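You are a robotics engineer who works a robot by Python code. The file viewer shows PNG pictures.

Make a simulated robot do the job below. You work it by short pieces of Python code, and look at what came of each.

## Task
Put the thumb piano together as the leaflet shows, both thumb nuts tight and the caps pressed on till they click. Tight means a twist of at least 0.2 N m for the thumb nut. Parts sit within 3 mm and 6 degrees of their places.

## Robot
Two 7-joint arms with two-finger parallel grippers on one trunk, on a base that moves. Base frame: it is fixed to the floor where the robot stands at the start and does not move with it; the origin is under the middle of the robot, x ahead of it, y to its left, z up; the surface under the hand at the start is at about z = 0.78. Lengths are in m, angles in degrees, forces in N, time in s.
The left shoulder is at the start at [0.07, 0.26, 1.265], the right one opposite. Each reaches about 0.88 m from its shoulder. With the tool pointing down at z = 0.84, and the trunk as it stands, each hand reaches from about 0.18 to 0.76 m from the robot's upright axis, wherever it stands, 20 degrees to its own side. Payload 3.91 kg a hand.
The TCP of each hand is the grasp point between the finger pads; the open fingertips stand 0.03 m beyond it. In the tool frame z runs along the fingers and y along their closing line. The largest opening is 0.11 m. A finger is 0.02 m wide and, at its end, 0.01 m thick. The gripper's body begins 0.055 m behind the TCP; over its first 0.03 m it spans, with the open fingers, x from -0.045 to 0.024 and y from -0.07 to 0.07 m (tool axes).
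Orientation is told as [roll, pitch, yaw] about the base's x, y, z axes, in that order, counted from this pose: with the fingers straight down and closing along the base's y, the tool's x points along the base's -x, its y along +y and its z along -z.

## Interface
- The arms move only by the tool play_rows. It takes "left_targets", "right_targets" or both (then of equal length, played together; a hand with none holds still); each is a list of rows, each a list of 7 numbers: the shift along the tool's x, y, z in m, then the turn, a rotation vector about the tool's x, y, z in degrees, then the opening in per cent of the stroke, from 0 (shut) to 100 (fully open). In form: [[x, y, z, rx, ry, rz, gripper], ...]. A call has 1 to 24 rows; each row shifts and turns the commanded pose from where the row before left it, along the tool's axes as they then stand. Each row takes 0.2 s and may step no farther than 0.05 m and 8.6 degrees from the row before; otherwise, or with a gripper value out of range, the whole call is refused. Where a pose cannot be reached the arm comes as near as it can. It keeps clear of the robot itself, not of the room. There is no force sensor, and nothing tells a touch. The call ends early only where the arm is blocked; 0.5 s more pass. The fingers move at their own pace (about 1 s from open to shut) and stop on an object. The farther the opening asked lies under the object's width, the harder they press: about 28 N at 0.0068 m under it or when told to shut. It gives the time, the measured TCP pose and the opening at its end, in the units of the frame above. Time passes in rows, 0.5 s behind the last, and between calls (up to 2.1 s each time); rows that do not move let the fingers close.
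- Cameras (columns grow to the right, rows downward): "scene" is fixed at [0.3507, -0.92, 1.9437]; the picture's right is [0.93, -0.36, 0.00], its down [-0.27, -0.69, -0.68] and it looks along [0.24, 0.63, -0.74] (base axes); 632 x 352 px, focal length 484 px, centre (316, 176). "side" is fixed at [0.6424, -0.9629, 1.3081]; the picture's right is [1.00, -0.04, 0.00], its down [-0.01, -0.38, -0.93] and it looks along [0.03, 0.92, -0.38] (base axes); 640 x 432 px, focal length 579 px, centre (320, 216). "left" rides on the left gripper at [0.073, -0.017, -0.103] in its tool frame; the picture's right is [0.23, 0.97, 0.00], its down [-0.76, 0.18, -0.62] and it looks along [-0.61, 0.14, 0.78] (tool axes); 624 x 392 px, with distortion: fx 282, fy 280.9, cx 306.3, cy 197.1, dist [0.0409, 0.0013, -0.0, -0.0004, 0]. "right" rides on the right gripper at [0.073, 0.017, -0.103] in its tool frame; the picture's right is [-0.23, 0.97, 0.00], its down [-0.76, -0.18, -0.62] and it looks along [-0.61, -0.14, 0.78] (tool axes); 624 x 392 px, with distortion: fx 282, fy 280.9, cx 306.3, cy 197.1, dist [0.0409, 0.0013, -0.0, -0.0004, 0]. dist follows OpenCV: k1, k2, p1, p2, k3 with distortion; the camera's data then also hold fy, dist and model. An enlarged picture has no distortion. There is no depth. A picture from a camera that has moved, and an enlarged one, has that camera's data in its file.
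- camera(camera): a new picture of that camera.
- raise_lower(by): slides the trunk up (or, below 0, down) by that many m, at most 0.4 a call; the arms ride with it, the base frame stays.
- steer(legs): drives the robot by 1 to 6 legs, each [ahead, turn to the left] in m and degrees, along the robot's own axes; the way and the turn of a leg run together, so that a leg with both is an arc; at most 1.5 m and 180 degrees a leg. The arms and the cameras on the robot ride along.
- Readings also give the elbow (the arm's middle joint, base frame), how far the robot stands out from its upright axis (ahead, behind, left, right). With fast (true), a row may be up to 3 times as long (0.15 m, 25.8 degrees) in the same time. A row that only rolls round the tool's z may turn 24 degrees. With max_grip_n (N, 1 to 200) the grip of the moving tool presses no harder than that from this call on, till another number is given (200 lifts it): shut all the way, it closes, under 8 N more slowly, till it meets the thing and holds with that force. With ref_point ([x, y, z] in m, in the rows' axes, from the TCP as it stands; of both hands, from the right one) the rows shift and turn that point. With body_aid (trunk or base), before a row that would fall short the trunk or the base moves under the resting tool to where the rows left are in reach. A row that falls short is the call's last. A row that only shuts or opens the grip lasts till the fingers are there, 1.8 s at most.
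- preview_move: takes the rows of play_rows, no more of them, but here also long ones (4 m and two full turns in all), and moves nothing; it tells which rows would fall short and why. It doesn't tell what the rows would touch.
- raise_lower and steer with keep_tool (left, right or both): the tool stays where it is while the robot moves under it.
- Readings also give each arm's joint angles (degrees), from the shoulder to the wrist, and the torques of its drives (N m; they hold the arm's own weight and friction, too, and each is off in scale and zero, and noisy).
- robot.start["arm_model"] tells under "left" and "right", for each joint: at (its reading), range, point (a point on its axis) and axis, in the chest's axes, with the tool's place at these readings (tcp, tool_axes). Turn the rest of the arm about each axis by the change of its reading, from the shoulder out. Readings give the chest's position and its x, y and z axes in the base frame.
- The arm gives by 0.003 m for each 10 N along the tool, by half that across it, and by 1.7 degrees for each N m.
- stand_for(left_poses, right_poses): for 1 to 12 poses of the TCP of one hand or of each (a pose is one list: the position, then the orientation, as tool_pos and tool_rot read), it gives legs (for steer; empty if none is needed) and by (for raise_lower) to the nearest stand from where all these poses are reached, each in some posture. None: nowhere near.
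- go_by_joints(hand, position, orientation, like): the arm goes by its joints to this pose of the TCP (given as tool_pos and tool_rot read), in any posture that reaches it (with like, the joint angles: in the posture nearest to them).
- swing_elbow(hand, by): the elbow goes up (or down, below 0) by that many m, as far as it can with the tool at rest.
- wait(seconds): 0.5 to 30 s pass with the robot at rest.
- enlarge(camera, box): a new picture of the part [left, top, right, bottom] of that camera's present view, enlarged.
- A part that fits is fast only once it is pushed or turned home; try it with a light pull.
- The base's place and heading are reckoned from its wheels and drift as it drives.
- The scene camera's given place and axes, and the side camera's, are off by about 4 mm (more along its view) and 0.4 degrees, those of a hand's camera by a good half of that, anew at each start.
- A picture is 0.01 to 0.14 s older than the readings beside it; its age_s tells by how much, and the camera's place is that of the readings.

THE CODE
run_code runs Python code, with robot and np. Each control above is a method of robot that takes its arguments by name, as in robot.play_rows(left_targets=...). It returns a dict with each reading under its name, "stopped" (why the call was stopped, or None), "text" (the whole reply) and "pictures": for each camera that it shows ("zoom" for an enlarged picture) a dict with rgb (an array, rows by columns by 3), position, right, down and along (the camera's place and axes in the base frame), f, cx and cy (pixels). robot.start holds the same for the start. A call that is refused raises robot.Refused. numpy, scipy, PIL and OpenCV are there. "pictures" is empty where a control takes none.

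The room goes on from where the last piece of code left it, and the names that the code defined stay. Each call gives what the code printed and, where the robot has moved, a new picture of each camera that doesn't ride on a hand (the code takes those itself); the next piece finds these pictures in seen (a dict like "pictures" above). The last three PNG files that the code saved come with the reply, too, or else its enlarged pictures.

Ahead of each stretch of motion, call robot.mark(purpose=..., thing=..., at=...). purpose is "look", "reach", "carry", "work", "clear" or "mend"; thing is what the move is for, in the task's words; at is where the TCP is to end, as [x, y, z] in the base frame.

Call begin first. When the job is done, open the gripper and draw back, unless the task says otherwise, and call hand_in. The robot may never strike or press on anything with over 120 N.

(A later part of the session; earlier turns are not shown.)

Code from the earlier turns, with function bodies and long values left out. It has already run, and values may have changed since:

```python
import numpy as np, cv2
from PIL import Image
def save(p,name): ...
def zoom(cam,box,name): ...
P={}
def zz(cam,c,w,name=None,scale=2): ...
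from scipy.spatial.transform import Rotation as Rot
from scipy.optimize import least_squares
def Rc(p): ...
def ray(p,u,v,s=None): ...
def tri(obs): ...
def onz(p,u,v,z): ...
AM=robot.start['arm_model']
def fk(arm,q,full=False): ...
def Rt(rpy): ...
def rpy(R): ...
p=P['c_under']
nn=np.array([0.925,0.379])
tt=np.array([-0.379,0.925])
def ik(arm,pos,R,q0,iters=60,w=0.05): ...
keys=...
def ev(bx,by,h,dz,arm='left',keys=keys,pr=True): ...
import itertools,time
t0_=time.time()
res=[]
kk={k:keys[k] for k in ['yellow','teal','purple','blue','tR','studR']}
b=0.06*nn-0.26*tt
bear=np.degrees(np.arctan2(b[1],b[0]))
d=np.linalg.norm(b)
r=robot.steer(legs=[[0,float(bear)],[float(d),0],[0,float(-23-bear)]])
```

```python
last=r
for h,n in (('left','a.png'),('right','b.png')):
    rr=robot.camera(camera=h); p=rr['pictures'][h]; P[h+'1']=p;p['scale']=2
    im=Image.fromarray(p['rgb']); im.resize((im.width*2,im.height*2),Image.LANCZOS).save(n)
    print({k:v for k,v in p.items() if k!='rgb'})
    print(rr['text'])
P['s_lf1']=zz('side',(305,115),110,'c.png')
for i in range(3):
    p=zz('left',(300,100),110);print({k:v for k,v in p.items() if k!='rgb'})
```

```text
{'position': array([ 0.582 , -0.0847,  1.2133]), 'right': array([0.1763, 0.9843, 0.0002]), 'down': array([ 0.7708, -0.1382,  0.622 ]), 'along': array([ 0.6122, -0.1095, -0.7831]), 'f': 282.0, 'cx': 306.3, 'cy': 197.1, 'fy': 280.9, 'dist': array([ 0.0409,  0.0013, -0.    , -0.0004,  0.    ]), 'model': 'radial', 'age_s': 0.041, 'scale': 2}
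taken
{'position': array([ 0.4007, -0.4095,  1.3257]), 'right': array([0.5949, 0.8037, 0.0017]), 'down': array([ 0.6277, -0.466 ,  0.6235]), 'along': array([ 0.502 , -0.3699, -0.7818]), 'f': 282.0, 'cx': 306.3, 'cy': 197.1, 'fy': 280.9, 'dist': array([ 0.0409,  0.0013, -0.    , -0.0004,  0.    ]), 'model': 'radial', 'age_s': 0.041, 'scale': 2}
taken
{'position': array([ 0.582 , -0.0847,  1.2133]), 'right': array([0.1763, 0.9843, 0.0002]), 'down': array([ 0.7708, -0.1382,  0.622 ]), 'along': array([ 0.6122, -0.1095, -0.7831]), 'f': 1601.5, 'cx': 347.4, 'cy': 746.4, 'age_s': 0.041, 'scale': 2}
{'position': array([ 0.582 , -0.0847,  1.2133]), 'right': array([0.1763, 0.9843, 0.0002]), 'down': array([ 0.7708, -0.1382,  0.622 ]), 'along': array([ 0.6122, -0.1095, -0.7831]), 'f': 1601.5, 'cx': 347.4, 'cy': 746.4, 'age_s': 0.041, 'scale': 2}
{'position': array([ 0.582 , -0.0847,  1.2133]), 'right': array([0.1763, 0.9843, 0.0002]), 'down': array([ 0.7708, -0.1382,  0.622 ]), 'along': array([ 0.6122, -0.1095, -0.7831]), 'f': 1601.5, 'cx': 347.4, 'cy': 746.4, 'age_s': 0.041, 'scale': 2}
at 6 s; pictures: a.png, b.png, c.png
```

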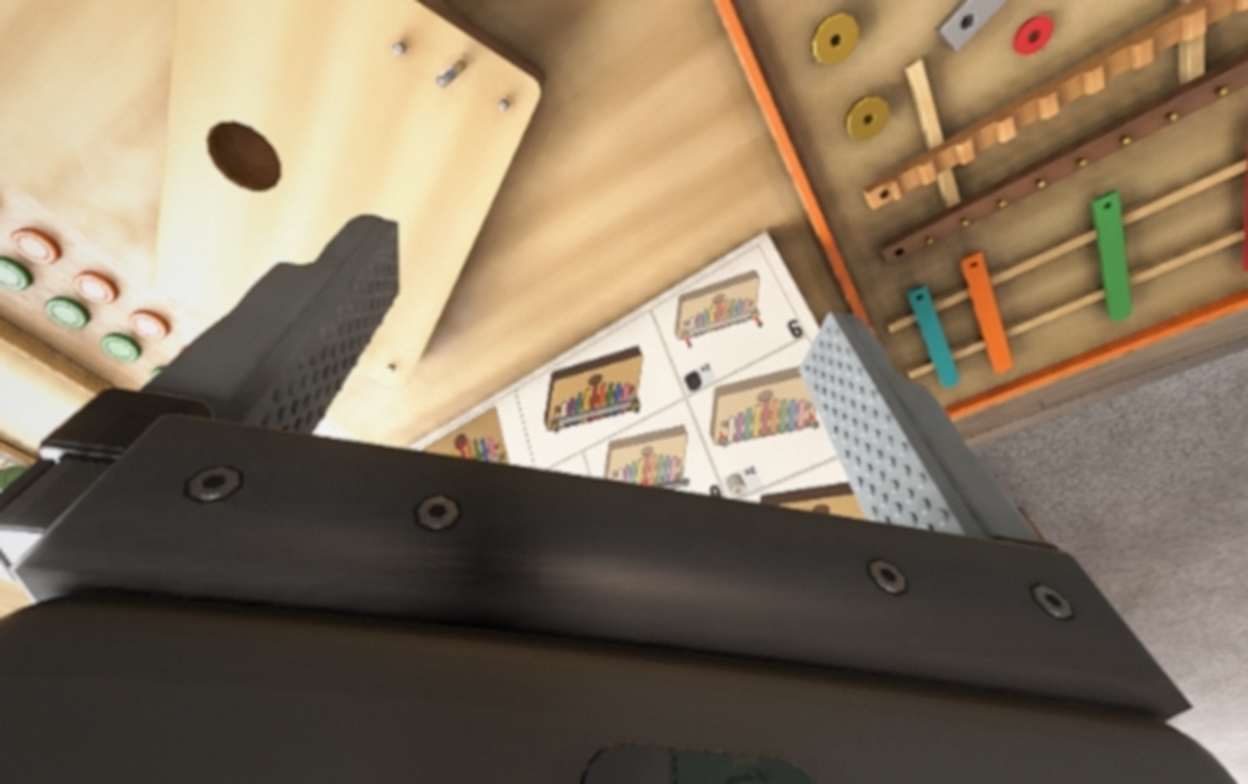

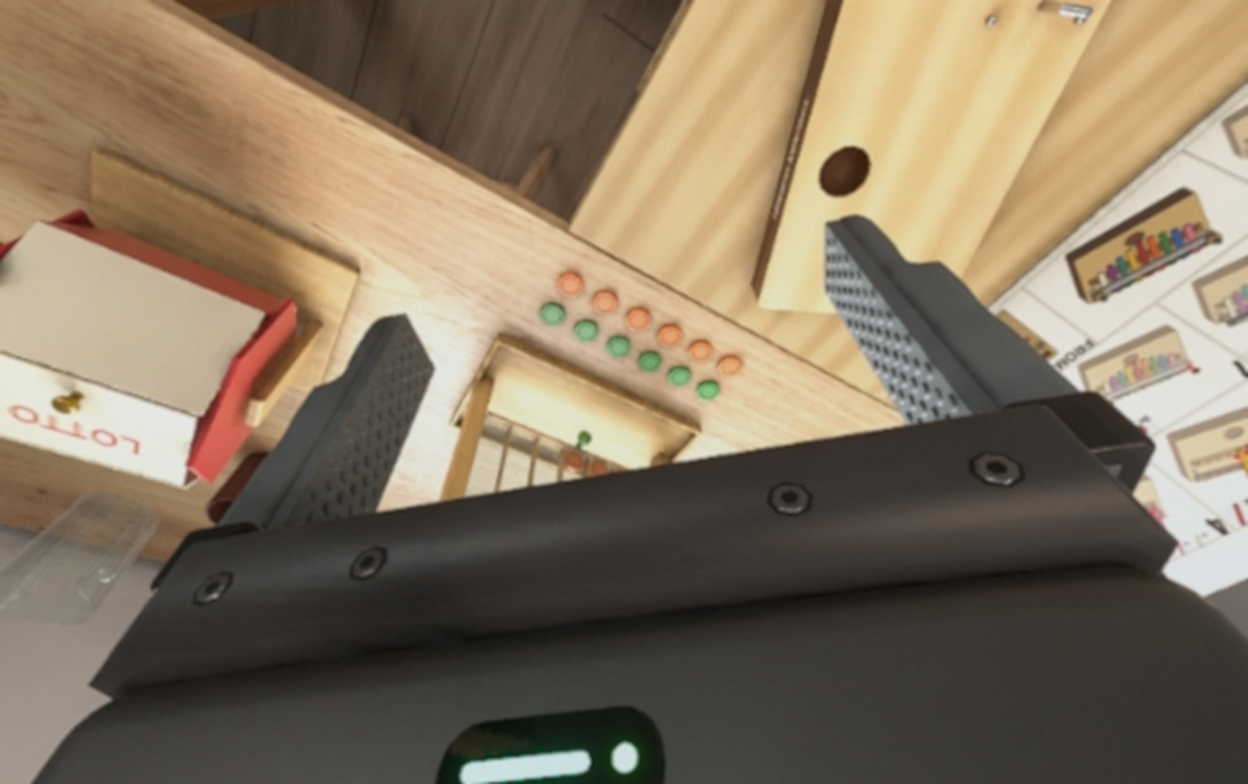

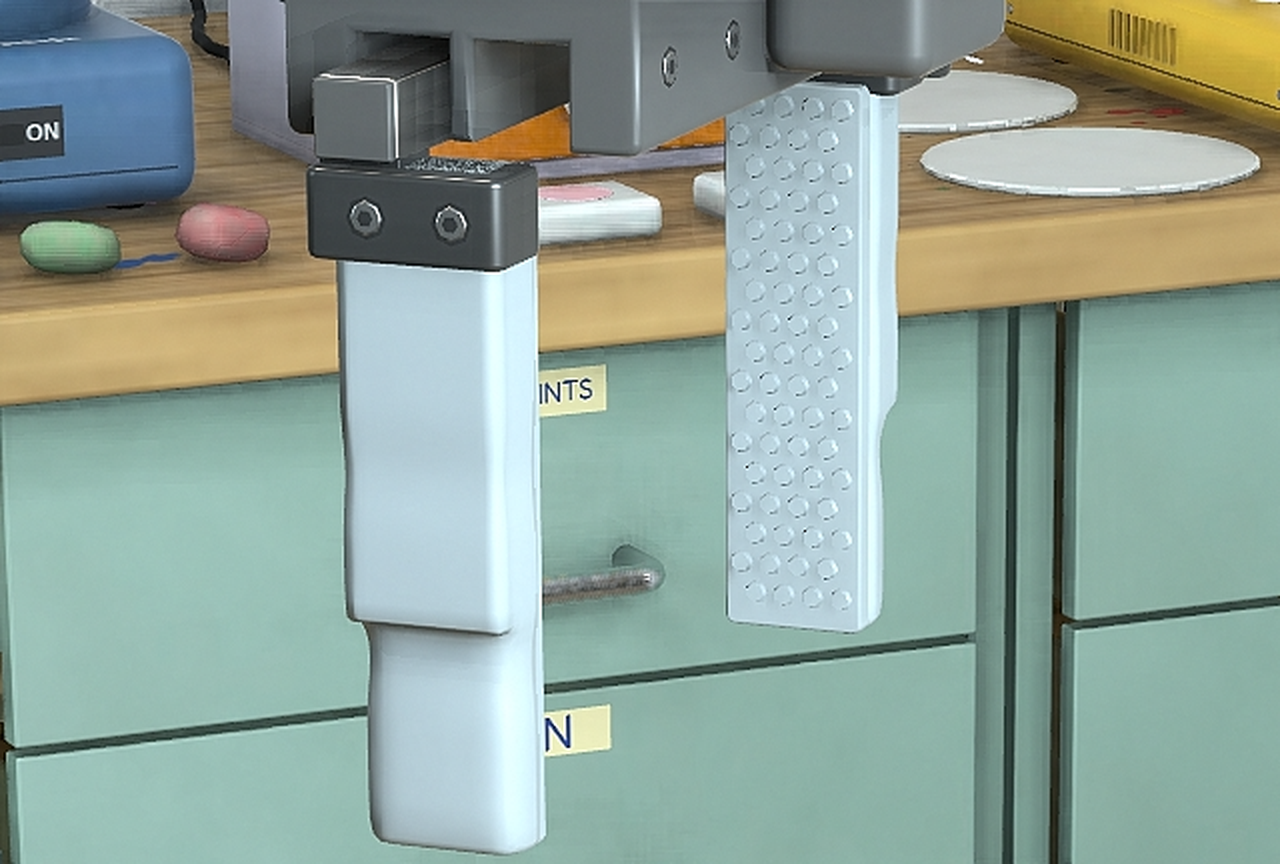

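```python
from scipy.ndimage import map_coordinates, gaussian_filter
SZ={'side':(640,432),'scene':(632,352),'left':(624,392),'right':(624,392)}
CAL={c:np.zeros(6) for c in SZ}      # mount error, in camera axes: shift (m), turn (rad)
DRIFT=np.zeros(3)                    # true frame -> present odometry frame
PE={}                                # per-pose reading error (world shift, turn)
POSE=[1]
def campose(p,cal=None,drift=None,pe=None):
    cal=CAL if cal is None else cal;drift=DRIFT if drift is None else drift;pe=PE if pe is None else pe
    R=Rc(p);U,_,V=np.linalg.svd(R);R=U@V;o=np.array(p['position'],float);c=cal[p['cam']]
    o=o+R@c[:3];R=R@Rot.from_rotvec(c[3:]).as_matrix()
    k=(p['cam'],p['pose'])
    if k in pe:
        e=pe[k];piv=o+R@np.array([0,0,0.12]);D=Rot.from_rotvec(e[3:]).as_matrix();o=piv+D@(o-piv)+e[:3];R=D@R
    if p['cam'] in('side','scene') or p['pose']==0:
        D=Rot.from_rotvec([0,0,drift[2]]).as_matrix();c0=np.array([.15,-.22,0]);o=D@(o-c0)+c0+[drift[0],drift[1],0];R=D@R
    return o,R
def projc(p,o,R,X):
    Y=(np.atleast_2d(X)-o)@R;x=Y[:,0]/Y[:,2];y=Y[:,1]/Y[:,2]
    if p.get('dist') is not None:
        k1,k2,p1,p2,k3=p['dist'];r2=x*x+y*y;g=1+k1*r2+k2*r2*r2
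        x,y=x*g+2*p1*x*y+p2*(r2+2*x*x),y*g+p1*(r2+2*y*y)+2*p2*x*y
    return np.stack([p['cx']+p['f']*x,p['cy']+p.get('fy',p['f'])*y],1)
def proj(p,X): return projc(p,*campose(p),X)
def ray(p,u,v,s=1):
    x=(u/s-p['cx'])/p['f'];y=(v/s-p['cy'])/p.get('fy',p['f'])
    if p.get('dist') is not None: x,y=cv2.undistortPoints(np.array([[[x,y]]],float),np.eye(3),np.array(p['dist'],float))[0,0]
    o,R=campose(p);d=R@np.array([x,y,1.]);return o,d/np.linalg.norm(d)
def onz(p,u,v,z,s=1):
    o,d=ray(p,u,v,s);return o+d*(z-o[2])/d[2]
for k,p in P.items():
    p['cam']={'s':'side','c':'scene','l':'left','r':'right'}[k[0]] if not k.startswith('scene') else 'scene'
    p['pose']=1 if k in('left1','right1','s_lf1') else 0
FULL={}
def full(cam):
    k=(cam,POSE[0])
    if k not in FULL:
        p=robot.camera(camera=cam)['pictures'][cam];p['cam']=cam;p['pose']=POSE[0];FULL[k]=p
    return FULL[k]
def shot(cam,X,w=None):
    c=proj(full(cam),X)[0] if len(X)==3 else X
    p=zz(cam,c,w or SZ[cam][0]/6+1);p['cam']=cam;p['pose']=POSE[0];return p
def show(items,name='a.png',cols=3,size=420):
    # items: (pic, centre (3D or pixel or None), half size in px, list of 3D point sets, label)
    tiles=[]
    for p,c,h,ov,lab in items:
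        im=np.asarray(p['rgb']).astype(np.uint8)
        if c is None: c=(im.shape[1]/2,im.shape[0]/2);h=im.shape[1]/2
        if len(c)==3: c=proj(p,c)[0]
        s=size/(2*h);M=np.array([[s,0,size/2-s*c[0]+s/2-.5],[0,s,size/2-s*c[1]+s/2-.5]])
        t=cv2.warpAffine(im,M,(size,size),flags=cv2.INTER_CUBIC)
        for j,X in enumerate(ov):
            X=np.atleast_2d(X);uv=proj(p,X) if X.shape[1]==3 else X
            for u in (uv-c)*s+size/2-.5:
                if np.all(np.abs(u)<3000): cv2.circle(t,(int(u[0]*16),int(u[1]*16)),18 if len(uv)>3 else 36,[(0,255,0),(255,0,255),(0,255,255),(255,0,0)][j%4],-1,cv2.LINE_AA,4)
        cv2.putText(t,str(lab),(4,16),0,0.5,(0,0,0),3);cv2.putText(t,str(lab),(4,16),0,0.5,(255,255,255),1)
        tiles.append(t)
    cols=min(cols,len(tiles))
    while len(tiles)%cols: tiles.append(np.zeros_like(tiles[0]))
    Image.fromarray(np.vstack([np.hstack(tiles[i:i+cols]) for i in range(0,len(tiles),cols)])).save(name)
def big(p,name,ov=(),s=2):
    im=cv2.resize(np.asarray(p['rgb']).astype(np.uint8),None,fx=s,fy=s,interpolation=cv2.INTER_CUBIC)
    for j,X in enumerate(ov):
        X=np.atleast_2d(X);uv=proj(p,X) if X.shape[1]==3 else X
        for u in uv*s-.5:
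            if np.all(np.abs(u)<4000): cv2.circle(im,(int(u[0]*16),int(u[1]*16)),18 if len(uv)>3 else 40,[(0,255,0),(255,0,255),(0,255,255),(255,0,0)][j%4],-1,cv2.LINE_AA,4)
    Image.fromarray(im).save(name)
def seg(a,b,n=20): return np.array(a)+np.linspace(0,1,n)[:,None]*(np.array(b)-np.array(a))
def circ(c,r,n=32,a0=0,a1=360):
    a=np.radians(np.linspace(a0,a1,n,endpoint=(a1-a0)<360));return np.array(c)+r*np.stack([np.cos(a),np.sin(a),0*a],1)
Tp=np.array(last['left_tool_pos']);TR=Rt(last['left_tool_rot'])
print('cam in tool',TR.T@(np.array(P['left1']['position'])-Tp),TR.T@Rc(P['left1']))
print('cam in tool0',Rt([0,.1,.1]).T@(np.array(P['left0']['position'])-[0.4109, 0.3109, 1.1086]),Rt([0,.1,.1]).T@Rc(P['left0']))
def fing(w):
    return np.vstack([np.vstack([seg([.01,s*w/2,-.04],[.01,s*w/2,.03]),seg([-.01,s*w/2,-.04],[-.01,s*w/2,.03]),seg([.01,s*w/2,.03],[-.01,s*w/2,.03],8)]) for s in(1,-1)])
F=fing(.1099)@TR.T+Tp
P['lfA']=shot('left',(165,160),190);P['lfB']=shot('left',(440,212),190)
big(P['lfA'],'a.png',[F]);big(P['lfB'],'b.png',[F]);big(P['s_lf1'],'c.png',[F])
```

```text
cam in tool [ 0.0716 -0.017  -0.1054] [[ 0.2274 -0.7615 -0.607 ]
 [ 0.9738  0.1769  0.1429]
 [-0.0015 -0.6236  0.7818]]
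cam in tool0 [ 0.0731 -0.0178 -0.1035] [[ 0.2279 -0.7615 -0.6067]
 [ 0.9737  0.1797  0.1402]
 [ 0.0022 -0.6227  0.7824]]
at 6 s; pictures: a.png, b.png, c.png
```

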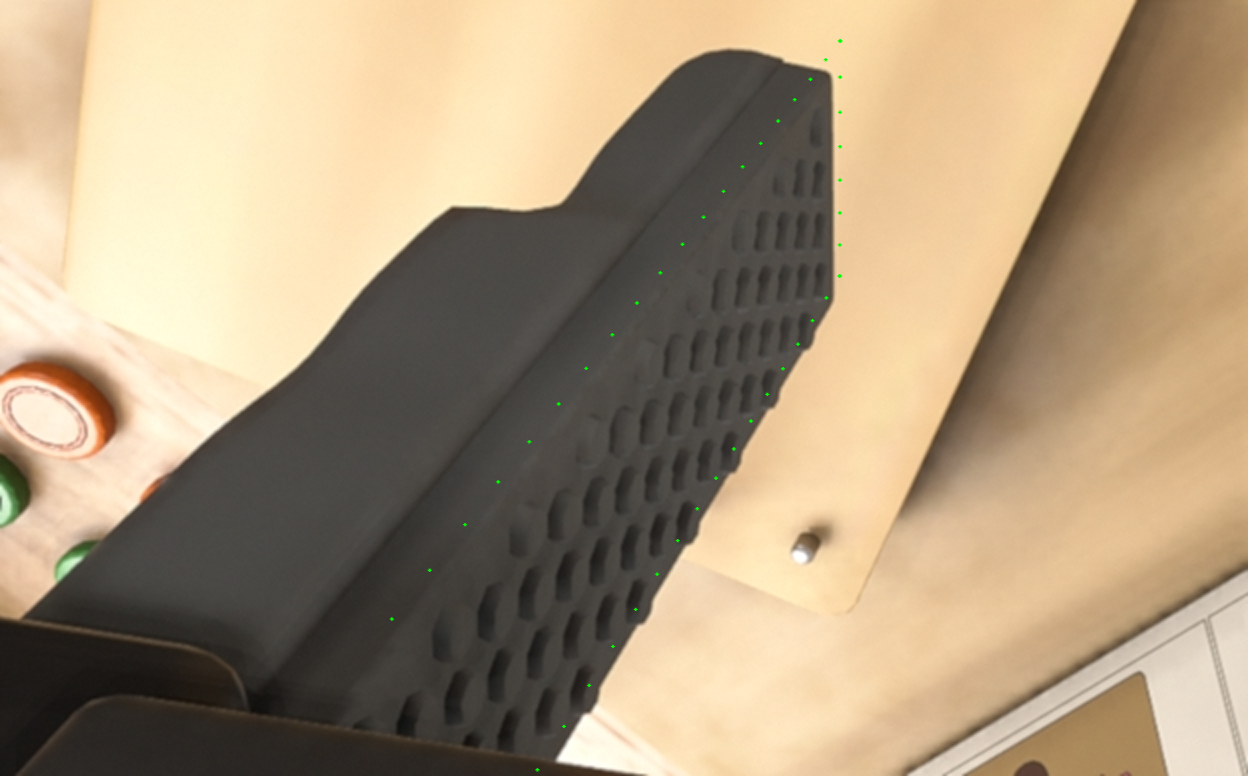

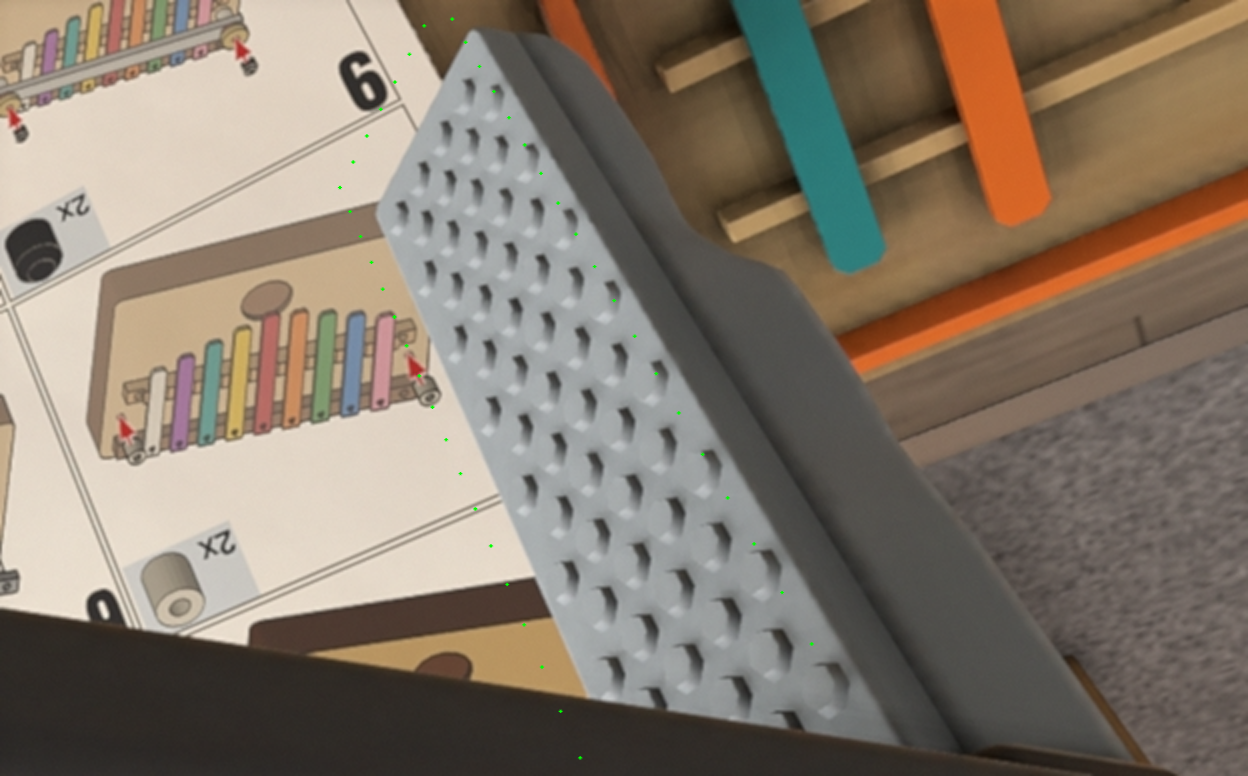

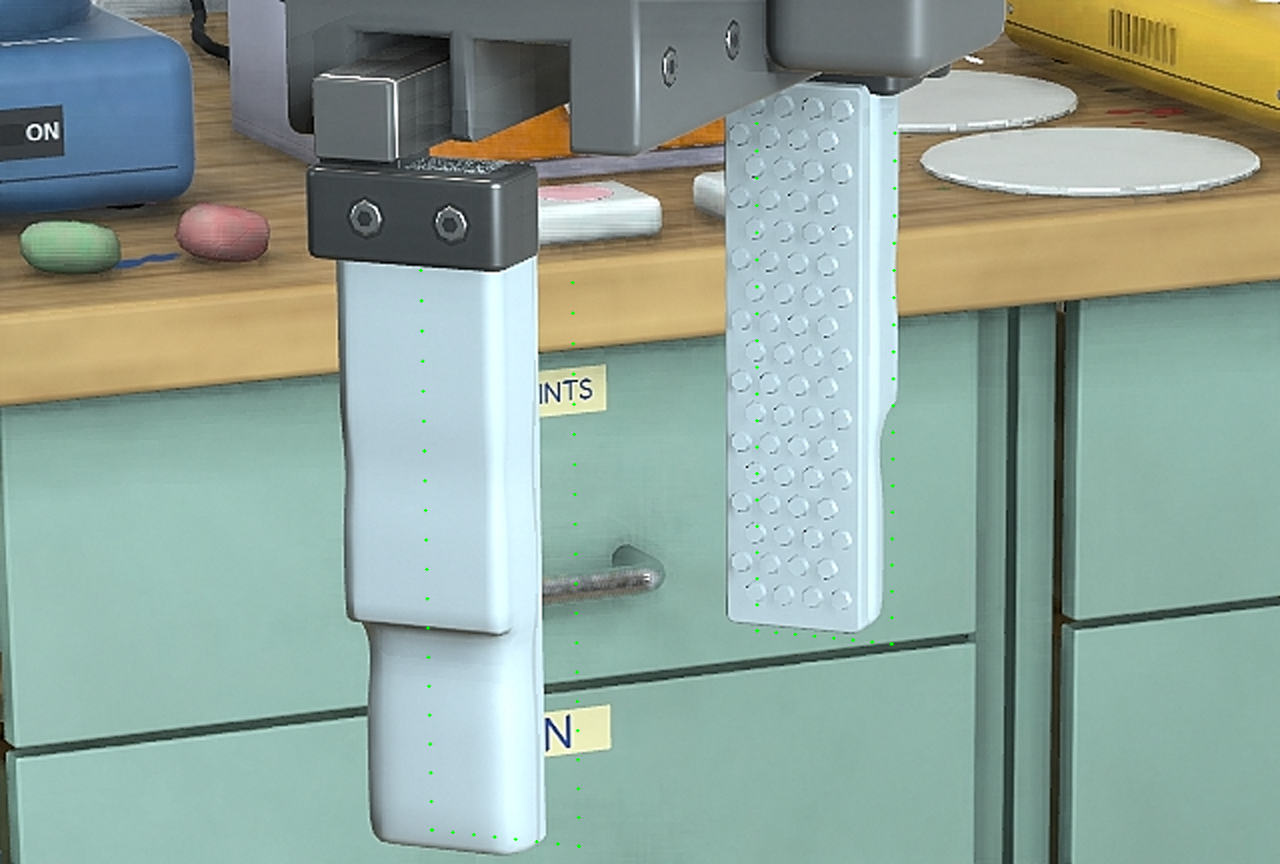

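```python
def grad(p):
    if 'g' not in p:
        im=np.asarray(p['rgb']).astype(float);im=np.sqrt(im/255)*255*0.5+im*0.5
        p['g']=[(gaussian_filter(im[...,c],1.0,order=(0,1)),gaussian_filter(im[...,c],1.0,order=(1,0))) for c in range(3)]
    return p['g']
def gn(p,uv,n):
    cc=[uv[...,1]-.5,uv[...,0]-.5]
    return np.stack([map_coordinates(gx,cc,order=1,mode='constant')*n[...,0]+map_coordinates(gy,cc,order=1,mode='constant')*n[...,1] for gx,gy in grad(p)],-1)
def mcirc(p,c,r,S=20,a0=0,a1=360,pol=0):
    X=circ(c,r,48,a0,a1);uv=proj(p,X);c2=proj(p,c)[0]
    t=proj(p,circ(c,r,48,a0+1,a1+1))-uv;n=np.stack([t[:,1],-t[:,0]],1);n/=np.linalg.norm(n,axis=1)[:,None];n*=np.sign(np.sum(n*(uv-c2),1))[:,None]
    def sc(D,k):
        g=gn(p,c2+(uv-c2)*k+D[:,None,:],n[None]);m=np.linalg.norm(g,axis=-1)
        if pol: m=m*(np.sign(g.sum(-1))==pol)
        return np.sqrt(m).mean(1)
    g=np.arange(-S,S+.1,1.);D=np.stack(np.meshgrid(g,g),-1).reshape(-1,2)
    best=max(((lambda s:(s.max(),k,D[s.argmax()]))(sc(D,k)) for k in (.9,1,1.1)),key=lambda b:b[0])
    g=np.arange(-1.5,1.51,.15);D=np.stack(np.meshgrid(g,g),-1).reshape(-1,2)+best[2]
    best=max(((lambda s:(s.max(),k,D[s.argmax()]))(sc(D,k)) for k in best[1]+np.arange(-.09,.1,.03)),key=lambda b:b[0])
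    return c2+best[2],best[1],best[0],c2+(uv-c2)*best[1]+best[2]
def inside(p,X,m=15):
    u=proj(p,X)[0];H,W=p['rgb'].shape[:2];return m<u[0]<W-m and m<u[1]<H-m
MAP={'yellow':[0.718,0.3854,0.8026],'pink':[0.7452,0.3511,0.8019],'red':[0.7477,0.3065,0.8015],'green':[0.7878,0.231,0.8017],'orange':[0.8181,0.1506,0.8011],'white':[0.6662,0.3725,0.8017],
'sp2':[0.6592,0.4093,0.8073],'back1':[0.7017,0.301,0.8095],'back2':[0.7928,0.0899,0.8094],'br2':[0.7464,0.0753,0.8081],'bar2':[0.6537,0.1146,0.7979],'nutA':[0.6478,0.0392,0.7984],'nutB':[0.6971,0.0626,0.799],
'wa1':[0.5227,0.0531,0.7904],'wa2':[0.6705,0.1573,0.7927],'sp1':[0.4345,0.1727,0.8044],'purple':[0.5127,0.0923,0.7909],'blue':[0.4195,0.3095,0.7923],'hole':[0.6445,-0.3374,0.8205]}
MAP={k:np.array(v) for k,v in MAP.items()}
MAP['teal']=onz(P['c_tray3'],1038,190,.801,2);MAP['br1']=onz(P['c_tray1'],231,425,.808,2);MAP['bar1']=onz(P['s_tray'],372,319,.798,2)
RAD={k:.0022 for k in ['yellow','pink','red','green','orange','white','purple','blue','teal']}
RAD.update({k:.0035 for k in ['back1','back2','br1','br2','bar1','bar2']});RAD.update(sp1=.0033,sp2=.0033,wa1=.0033,wa2=.0033,nutA=.003,nutB=.003,hole=.023)
OBS=[];items=[]
def add(p,k,S=22,pol=1,sig=.5,lab=''):
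    u,kk,s,ring=mcirc(p,MAP[k],RAD[k],S,pol=pol);OBS.append(dict(p=p,k=k,u=u,sig=sig,r=kk*RAD[k]))
    items.append((p,u,max(14,1.8*np.abs(ring-u).max()),[ring[::4]],f'{len(OBS)-1} {k} {p["cam"][:2]} {kk*RAD[k]*1000:.2f}'))
for n in ('c_tray1','c_tray2','c_tray3'):
    for k in MAP:
        if inside(P[n],MAP[k],8): add(P[n],k,12)
add(shot('scene',MAP['hole']),'hole')
for k in MAP:
    if k!='teal': add(shot('side',MAP[k]),k,12)
show(items,'a.png',8,150);items=[]
for k in ['nutA','nutB','bar2','wa2','br2','back2','teal','orange','green','hole']: add(shot('left',MAP[k]),k,45)
add(shot('right',MAP['hole']),'hole',45)
for n in ('l_white','r_white'):
    for k in ['white','sp2','back1','br1']+(['yellow'] if n[0]=='r' else []): add(P[n],k,35)
show(items,'b.png',8,150);items=[]
```

```text
at 6 s; pictures: a.png, b.png
```

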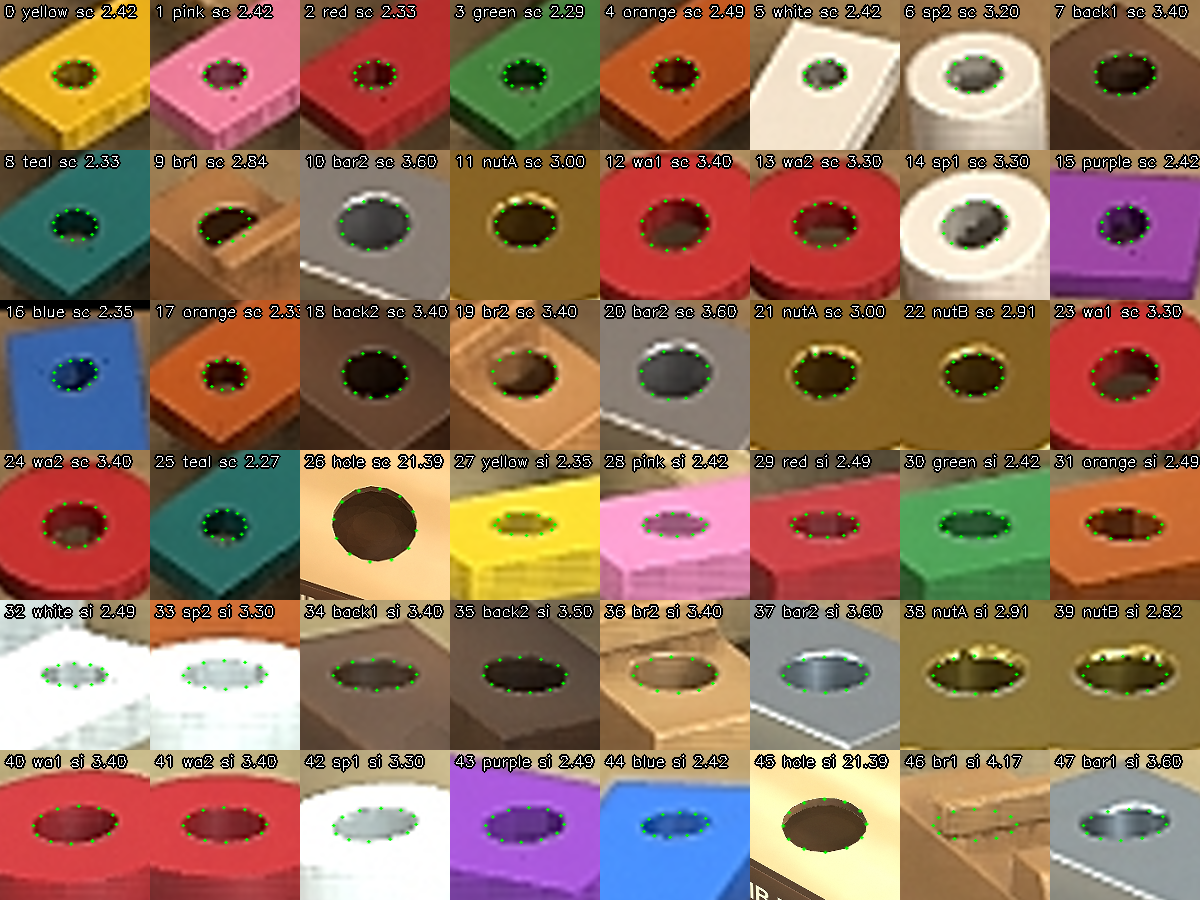

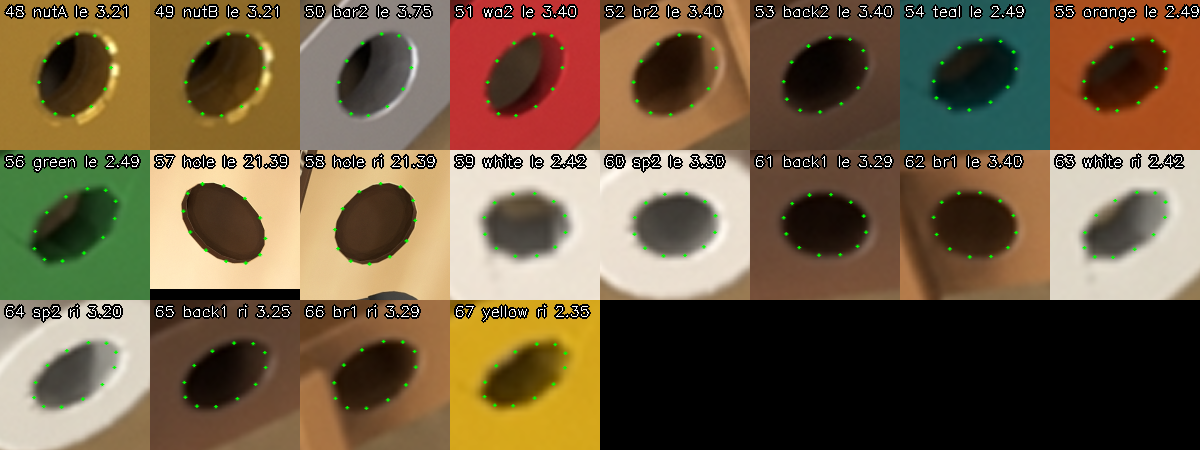

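```python
OBS=[o for i,o in enumerate(OBS) if i not in (9,46)]
RAD['hole']=.0215
for o in OBS:
    if o['k']=='hole': o['u']=mcirc(o['p'],MAP['hole'],.0215,45,pol=1)[0];o['sig']=1.
PINS={'studL':[0.6169,-0.1845,0.8216],'studR':[0.8011,-0.3432,0.8212],'pinBL':[0.641,-0.1647,0.821],'pinFL':[0.6033,-0.2138,0.821],'pinBR':[0.8161,-0.3155,0.821],'pinFR':[0.7723,-0.3604,0.821]}
PINS={k:np.array(v) for k,v in PINS.items()}
P['pL_s']=shot('side',PINS['studL']+[0,0,.015]);P['pR_s']=shot('side',PINS['studR']+[0,0,.02])
P['pL_c']=shot('scene',PINS['studL']+[0,0,.015]);P['pR_c']=shot('scene',PINS['studR']+[0,0,.02])
P['pL_l']=shot('left',PINS['studL']+[0,0,.015]);P['pR_l']=shot('left',PINS['pinBR'])
P['pL_r']=shot('right',PINS['studL']+[0,0,.015])
big(P['pR_s'],'a.png');big(P['pL_l'],'b.png');big(P['pL_s'],'c.png')
```

```text
at 6 s; pictures: a.png, b.png, c.png
```

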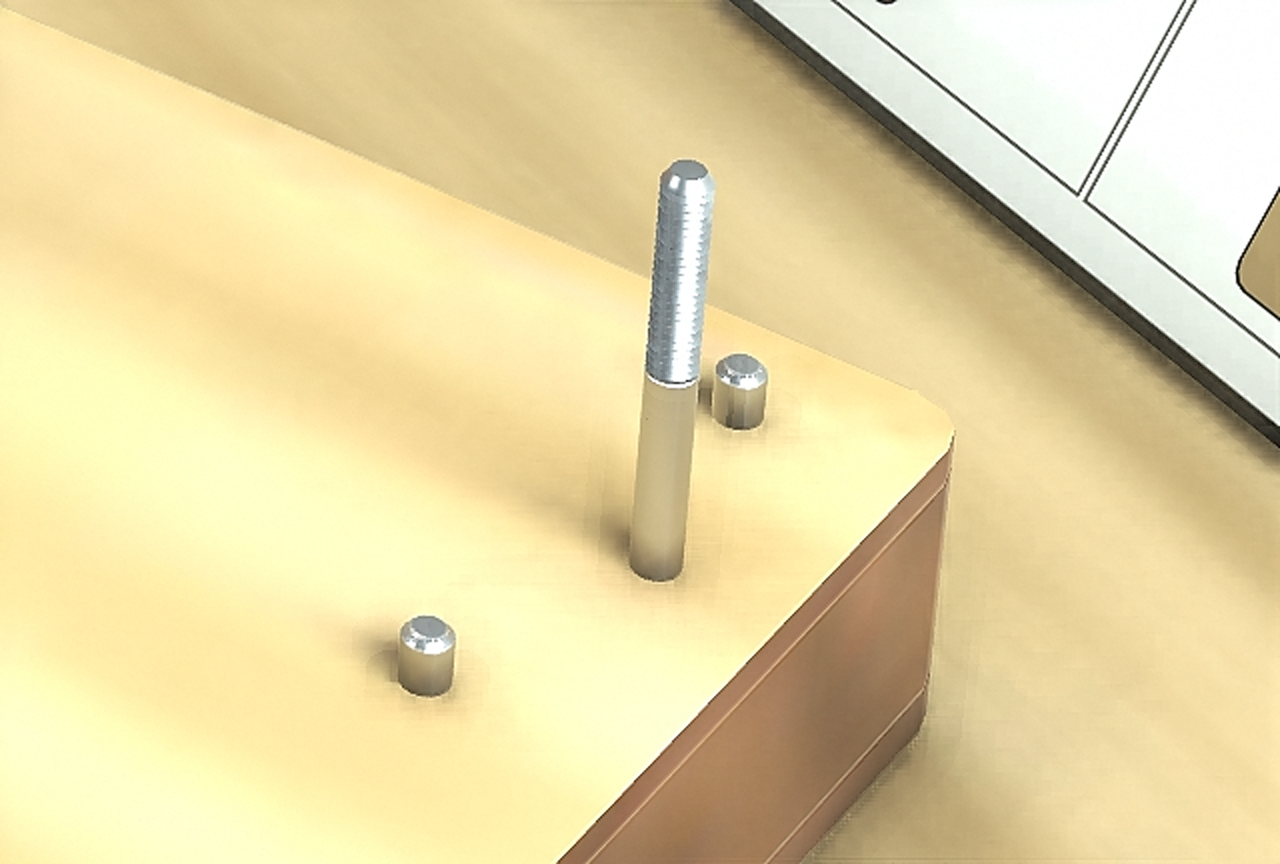

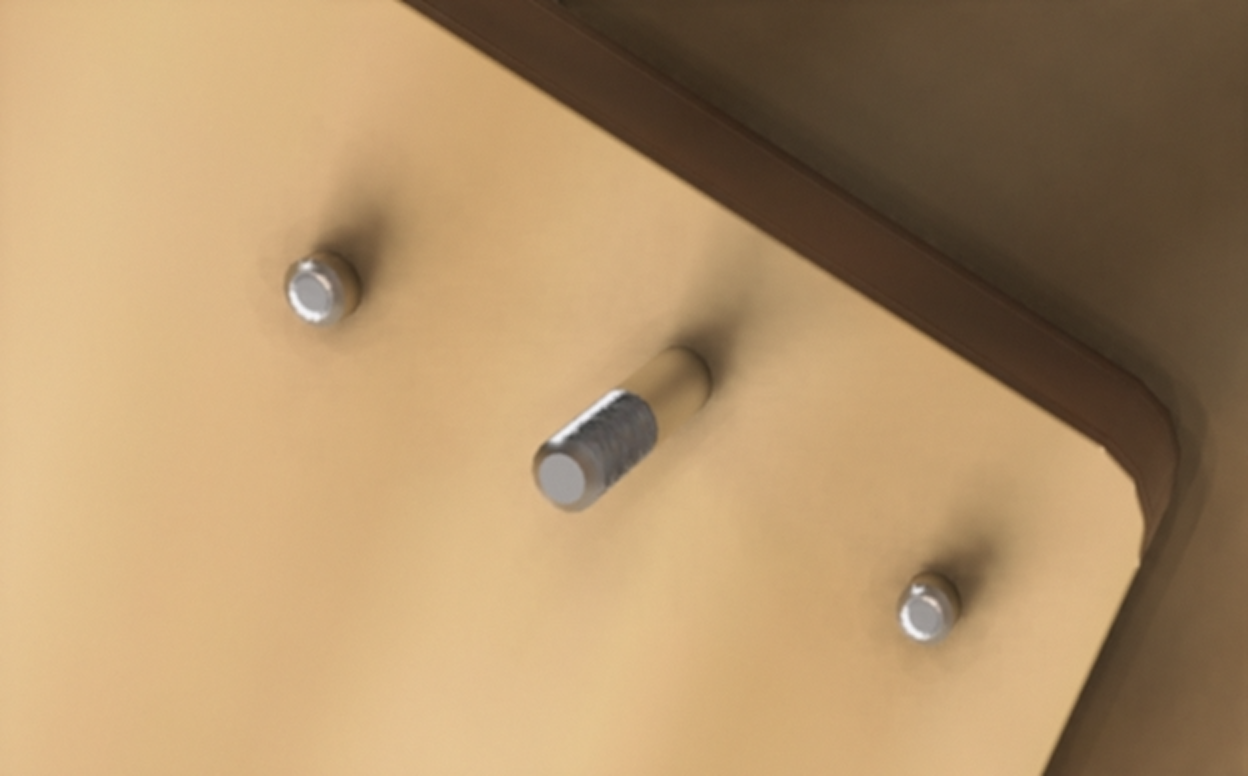

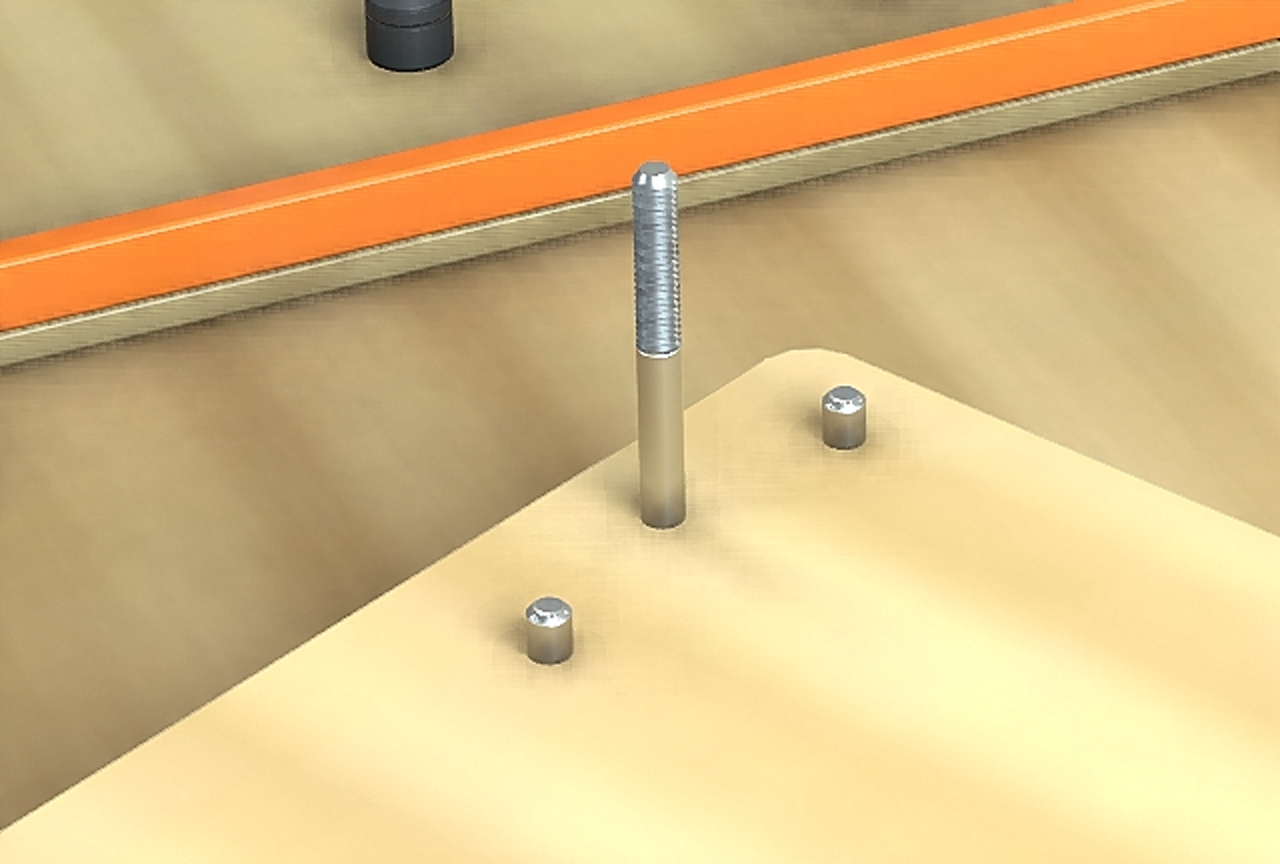

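```python
def sheet(ps,name):
    ims=[cv2.copyMakeBorder(np.asarray(p['rgb']).astype(np.uint8),0,432-p['rgb'].shape[0],0,640-p['rgb'].shape[1],cv2.BORDER_CONSTANT) for p in ps]
    while len(ims)%2: ims.append(ims[0]*0)
    Image.fromarray(np.vstack([np.hstack(ims[i:i+2]) for i in range(0,len(ims),2)])).save(name)
sheet([P['pL_c'],P['pR_c'],P['pR_l'],P['pL_r']],'a.png')
```

```text
at 6 s; pictures: a.png
```

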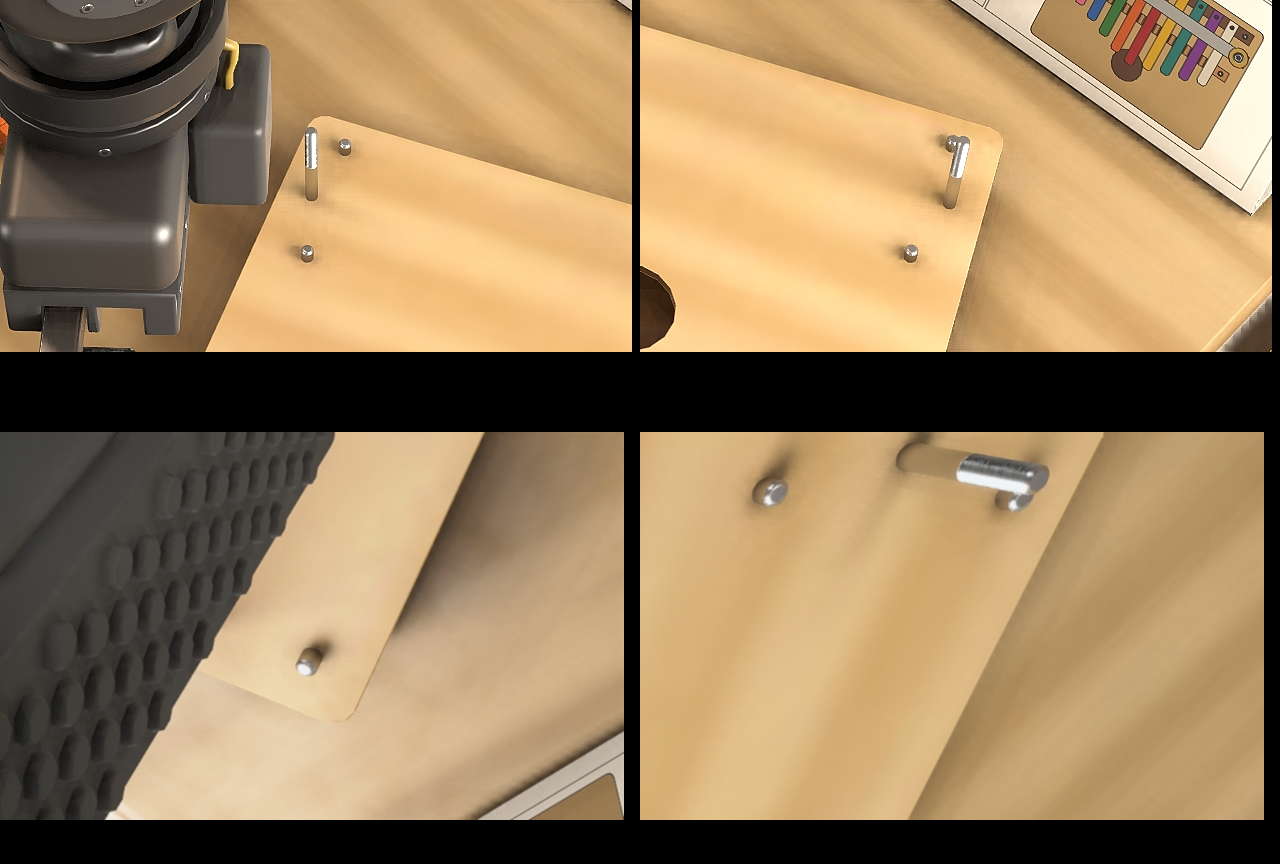

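```python
for k in PINS: MAP[k]=PINS[k]+[0,0,.0525 if 'stud' in k else .007];RAD[k]=.00175
def man(p,k,u,v,s=1,sig=.7): OBS.append(dict(p=p,k=k,u=np.array([u,v])/s,sig=sig))
for n,k,u,v in [('pR_s','studR',687,169),('pR_s','pinBR',742,363),('pR_s','pinFR',428,627),('pL_s','studL',654,168),('pL_s','pinBL',844,393),('pL_s','pinFL',549,605),('pL_l','pinFL',313,293),('pL_l','studL',561,479),('pL_l','pinBL',924,613)]: man(P[n],k,u,v,2)
for n,k,u,v in [('pL_c','studL',311.3,130.5),('pL_c','pinBL',345,142),('pL_c','pinFL',307,248.5),('pR_c','studR',323.5,139.5),('pR_c','pinBR',312.5,138),('pR_c','pinFR',271.5,248),('pR_l','pinBR',304.5,235),('pL_r','pinFL',137,61),('pL_r','studL',400,46)]: man(P[n],k,u,v,1,1.)
NOMp=np.array([.0729,-.0172,-.1033]);A_=np.array([[0.2277,-0.7615,-0.6069],[0.9737,0.1785,0.1415],[0,-0.6232,0.7820]]);U,_,V=np.linalg.svd(A_);NOMR=U@V
def camtool(c=None):
    c=CAL['left'] if c is None else c
    return NOMp+NOMR@c[:3],NOMR@Rot.from_rotvec(c[3:]).as_matrix()
# finger features: (picture, side, opening, kind, x sign, pixel)
FO=[(P['lfA'],-1,.1099,'c',1,(831,71)),(P['lfA'],-1,.1099,'c',-1,(833,300)),(P['lfB'],1,.1099,'c',1,(472,27)),(P['lfB'],1,.1099,'c',-1,(376,208)),
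    (P['lfB'],1,.1099,'l',-1,(590,698)),(P['lfB'],1,.1099,'l',1,(903,745))]
SF=[(P['s_lf1'],1,-1,(858,633)),(P['s_lf1'],1,1,(728,622)),(P['s_lf1'],-1,-1,(546,838))]
TOOL={1:(Tp.copy(),TR.copy())};FP=np.array([.0098,.0003])
SAMEZ=[['yellow','pink','red','green','orange','teal'],['purple','blue'],['back1','back2'],['br1','br2'],['bar1','bar2'],['nutA','nutB'],['wa1','wa2'],['sp1','sp2'],['studL','studR'],['pinBL','pinBR','pinFL','pinFR']]
PSIG={}
def BA(pr=True):
    global DRIFT,FP
    ks=sorted({o['k'] for o in OBS});pes=sorted({(o['p']['cam'],o['p']['pose']) for o in OBS if o['p']['cam'] in('left','right')});cams=list(SZ)
    x0=np.concatenate([CAL[c] for c in cams]+[DRIFT,FP]+[PE.get(k,np.zeros(6)) for k in pes]+[MAP[k] for k in ks])
    def un(x):
        cal={c:x[6*i:6*i+6] for i,c in enumerate(cams)};i=29
        pe={k:x[i+6*j:i+6*j+6] for j,k in enumerate(pes)};i+=6*len(pes)
        return cal,x[24:27],x[27:29],pe,{k:x[i+3*j:i+3*j+3] for j,k in enumerate(ks)}
    def res(x,parts=False):
        cal,dr,fp,pe,M=un(x);cp={};r=[]
        def cpo(p):
            k=(p['cam'],p['pose'] if p['cam'] in('left','right') else 0)
            if k not in cp: cp[k]=campose(p,cal,dr,pe)
            return cp[k]
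        for o in OBS: r.append((projc(o['p'],*cpo(o['p']),M[o['k']])[0]-o['u'])/o['sig'])
        r1=np.concatenate(r);r=[];co,cR=camtool(cal['left'])
        for p,s,w,kind,sx,u in FO:
            u=np.array(u)/2;a=projc(p,co,cR,[[sx*fp[0],s*(w/2+fp[1]),.03],[sx*fp[0],s*(w/2+fp[1]),0]])
            if kind=='c': r.append((a[0]-u)/1.)
            else: t=a[1]-a[0];r.append([np.cross(t/np.linalg.norm(t),u-a[0])/1.])
        for p,s,sx,u in SF:
            lp=FULL[('left',p['pose'])];o,R=cpo(lp) if ('left',p['pose']) in pe else campose(lp,cal,dr,pe);Rw=R@cR.T;tw=o-Rw@co
            r.append((projc(p,*cpo(p),tw+Rw@[sx*fp[0],s*(.055+fp[1]),.03])[0]-np.array(u)/2)/1.5)
        r2=np.concatenate(r);r=[]
        for c in cams: r.append(cal[c]/(np.array([.003,.003,.005,.005,.005,.005]) if c in('side','scene') else np.array([.002]*3+[.003]*3)))
        r.append(dr/[.005,.005,.008]);r.append((fp-[.0098,.0003])/[.0005,.0003])
        for k in pes: r.append(pe[k]/np.array([.0007]*3+[.0017]*3))
        for g in SAMEZ:
            z=np.array([M[k][2] for k in g if k in M]);r.append((z-z.mean())/.0001)
        for k in ks: r.append((M[k]-MAP[k])/.02)
        return (r1,r2) if parts else np.concatenate([r1,r2]+r)
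    s=least_squares(res,x0,x_scale=1e-3,loss='soft_l1',f_scale=2.,max_nfev=25)
    cal,DRIFT,FP,pe,M=un(s.x);CAL.update(cal);PE.update(pe);MAP.update(M);r1,r2=res(s.x,True)
    if pr:
        print('rms',r1.std().round(2),'fing',r2.round(1),'FP',FP,'drift',DRIFT)
        for c in cams: print(c,(CAL[c][:3]*1000).round(1),np.degrees(CAL[c][3:]).round(2))
        for k in pes: print(k,(PE[k][:3]*1000).round(1),np.degrees(PE[k][3:]).round(2))
        print('outliers',[(i,o['k'],o['p']['cam'],o['p']['pose'],r.round(1).tolist()) for i,(o,r) in enumerate(zip(OBS,r1.reshape(-1,2))) if np.abs(r).max()>2.5])
import warnings;warnings.filterwarnings('ignore')
BA()
for k,v in MAP.items(): print(k,v)
D=lambda a,b:np.linalg.norm(MAP[a]-MAP[b])
print(D('back1','back2'),D('pinBL','pinBR'),D('br1','br2'),D('pinFL','pinFR'),D('bar1','bar2'),D('studL','studR'))
```

```text
rms 0.28 fing [ 0.5 -0.2  0.1 -0.5  0.8 -0.7 -0.5  1.3  0.3 -0.9  0.5 -0.3  0.7 -0.7 -0.6  0.3] FP [0.0096 0.0006] drift [ 0.0005 -0.0013 -0.0027]
side [-0.5 -2.8  6. ] [-0.06  0.13  0.18]
scene [ 1.4 -1.5  0.6] [ 0.18  0.08 -0.08]
left [-1.   0.   2.3] [ 0.08 -0.08  0.33]
right [ 1.1  1.  -1.4] [-0.    0.25  0.06]
('left', 0) [-0.  -0.3 -0.1] [-0.01  0.   -0.06]
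('left', 1) [-2.4 -0.1 -0.3] [-0.11  0.02  0.14]
('right', 0) [-0.   0.1  0.2] [ 0.05 -0.03  0.05]
('right', 1) [ 0.1 -0.  -0. ] [ 0.02  0.01 -0.02]
outliers []
yellow [0.7254 0.3917 0.8007]
pink [0.7523 0.3567 0.8007]
red [0.7547 0.3113 0.8007]
green [0.7944 0.2353 0.8007]
orange [0.8246 0.1539 0.8007]
white [0.6729 0.3773 0.8008]
sp2 [0.6668 0.4162 0.8048]
back1 [0.7086 0.3058 0.8084]
back2 [0.7988 0.0934 0.8084]
br2 [0.7517 0.0775 0.8083]
bar2 [0.6592 0.1163 0.7984]
nutA [0.653  0.0402 0.7995]
nutB [0.7025 0.0644 0.7995]
wa1 [0.5279 0.0535 0.7929]
wa2 [0.6764 0.1601 0.7929]
sp1 [0.4403 0.1753 0.8048]
purple [0.5182 0.0929 0.793 ]
blue [0.4261 0.3124 0.793 ]
hole [ 0.6475 -0.3385  0.8247]
teal [0.8466 0.1181 0.8007]
br1 [0.6646 0.283  0.8083]
bar1 [0.4943 0.2947 0.7984]
studL [ 0.6212 -0.1839  0.8768]
studR [ 0.8037 -0.3432  0.8768]
pinBL [ 0.645  -0.1651  0.8314]
pinFL [ 0.6071 -0.2151  0.8315]
pinBR [ 0.8188 -0.3164  0.8314]
pinFR [ 0.7749 -0.3611  0.8314]
0.2308410768669711 0.23044969656780145 0.22322021701258996 0.2224078898222503 0.24304678626428802 0.24228849985314824
at 6 s; pictures: none, as the robot has not moved
```

```python
def toolfromcam(p):
    o,R=campose(p);co,cR=camtool();Rw=R@cR.T;return o-Rw@co,Rw
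tp,tR=toolfromcam(full('left'));print(tp,rpy(tR))
CMD={'left':[(tp+Tp)/2,Rt([0,0,-23.3]),100.],'right':[np.array(last['right_tool_pos']),Rt(last['right_tool_rot']),100.]}
YAW={'left':-23.3,'right':-23.5}
LOG=[]
def pct(w): return float(np.clip(w/0.11*100,0,100))
def plan(wps,hand='left',vl=0.04,vr=8.2,rnd=0.03,ease=2,tilt=None,nmin=1):
    # wps: (pos, yaw, grip%) ; corners are rounded, speed eases in and out
    p0,Rs,g0=CMD[hand]
    W=[np.r_[p0,YAW[hand],g0]]+[np.r_[np.array(p,float),y,g] for p,y,g in wps]
    pts=[W[0]]
    for i in range(1,len(W)-1):
        a,b,c=W[i-1],W[i],W[i+1];la=np.linalg.norm((b-a)[:3]);lc=np.linalg.norm((c-b)[:3])
        A=b+(a-b)*min(.5,rnd/max(la,1e-6));C=b+(c-b)*min(.5,rnd/max(lc,1e-6))
        pts+=[(1-t)**2*A+2*t*(1-t)*b+t*t*C for t in np.linspace(0,1,12)]
    pts=np.array(pts+[W[-1]]);d=np.diff(pts,axis=0)
    s=np.r_[0,np.cumsum(np.maximum(np.maximum(np.linalg.norm(d[:,:3],axis=1)/vl,np.abs(d[:,3])/vr),1e-7))]
    n=nmin
    while True:
        i=np.arange(n);v=np.minimum(1,np.minimum((i+1)/(ease+1),(n-i)/(ease+1)))
        if v.sum()>=s[-1]: break
        n+=1
    u=np.cumsum(v)/v.sum()*s[-1];Q=np.stack([np.interp(u,s,pts[:,j]) for j in range(5)],1)
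    t0=rpy(Rs)[:2];t1=np.zeros(2) if tilt is None else np.array(tilt)
    return [(q[:3],Rt([*(t0+(t1-t0)*f),q[3]]),q[4],q[3]) for q,f in zip(Q,u/s[-1])]
def torows(ps,hand):
    p,R,_=CMD[hand];rows=[]
    for q,S,g,y in ps:
        rows.append([float(v) for v in np.r_[R.T@(q-p),Rot.from_matrix(R.T@S).as_rotvec(degrees=True),np.clip(g,0,100)]]);p,R=q,S
    return rows
def preview(ps,hand='left'):
    r=robot.preview_move(**{hand+'_targets':torows(ps,hand)[:24]});print(len(ps),'rows;',r['text'][:600])
def play(ps,hand='left',quiet=False,**kw):
    global last
    for i in range(0,len(ps),24):
        ch=ps[i:i+24];r=robot.play_rows(**{hand+'_targets':torows(ch,hand)},**kw);last=r
        CMD[hand]=[ch[-1][0].copy(),ch[-1][1].copy(),ch[-1][2]];YAW[hand]=ch[-1][3];POSE[0]+=1
        pos=np.array(r[hand+'_tool_pos']);rot=r[hand+'_tool_rot']
        LOG.append(dict(pose=POSE[0],hand=hand,cmd=(CMD[hand][0].copy(),CMD[hand][1].copy()),r={k:v for k,v in r.items() if k!='pictures'}))
        if not quiet or r['stopped']: print(f"t{r['time']} n{len(ch)} pos",pos,'err',((pos-CMD[hand][0])*1000).round(1),'rot',rot,'w',r[hand+'_gripper_width'],'q',np.round(r[hand+'_joint angles']).astype(int).tolist(),'tq',r[hand+'_joint torques'])
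        if r['stopped']: print('STOPPED',r['stopped'],r['text']);raise RuntimeError('stopped')
    return r
def ang(v): return float(np.degrees(np.arctan2(v[1],v[0])))
c=(MAP['br1']+MAP['br2'])/2;yb=ang(MAP['br2']-MAP['br1']);print(c,yb)
ps=plan([([c[0],c[1]-.02,.93],yb,pct(.034)),([c[0],c[1],.865],yb,pct(.034))],rnd=.06)
preview(ps)
```

```text
[ 0.6532 -0.0978  1.1096] [ -0.1061   0.0691 -23.1828]
[0.7081 0.1803 0.8083] -67.0254537705027
12 rows; every row is in reach
at 6 s; pictures: scene, side
```

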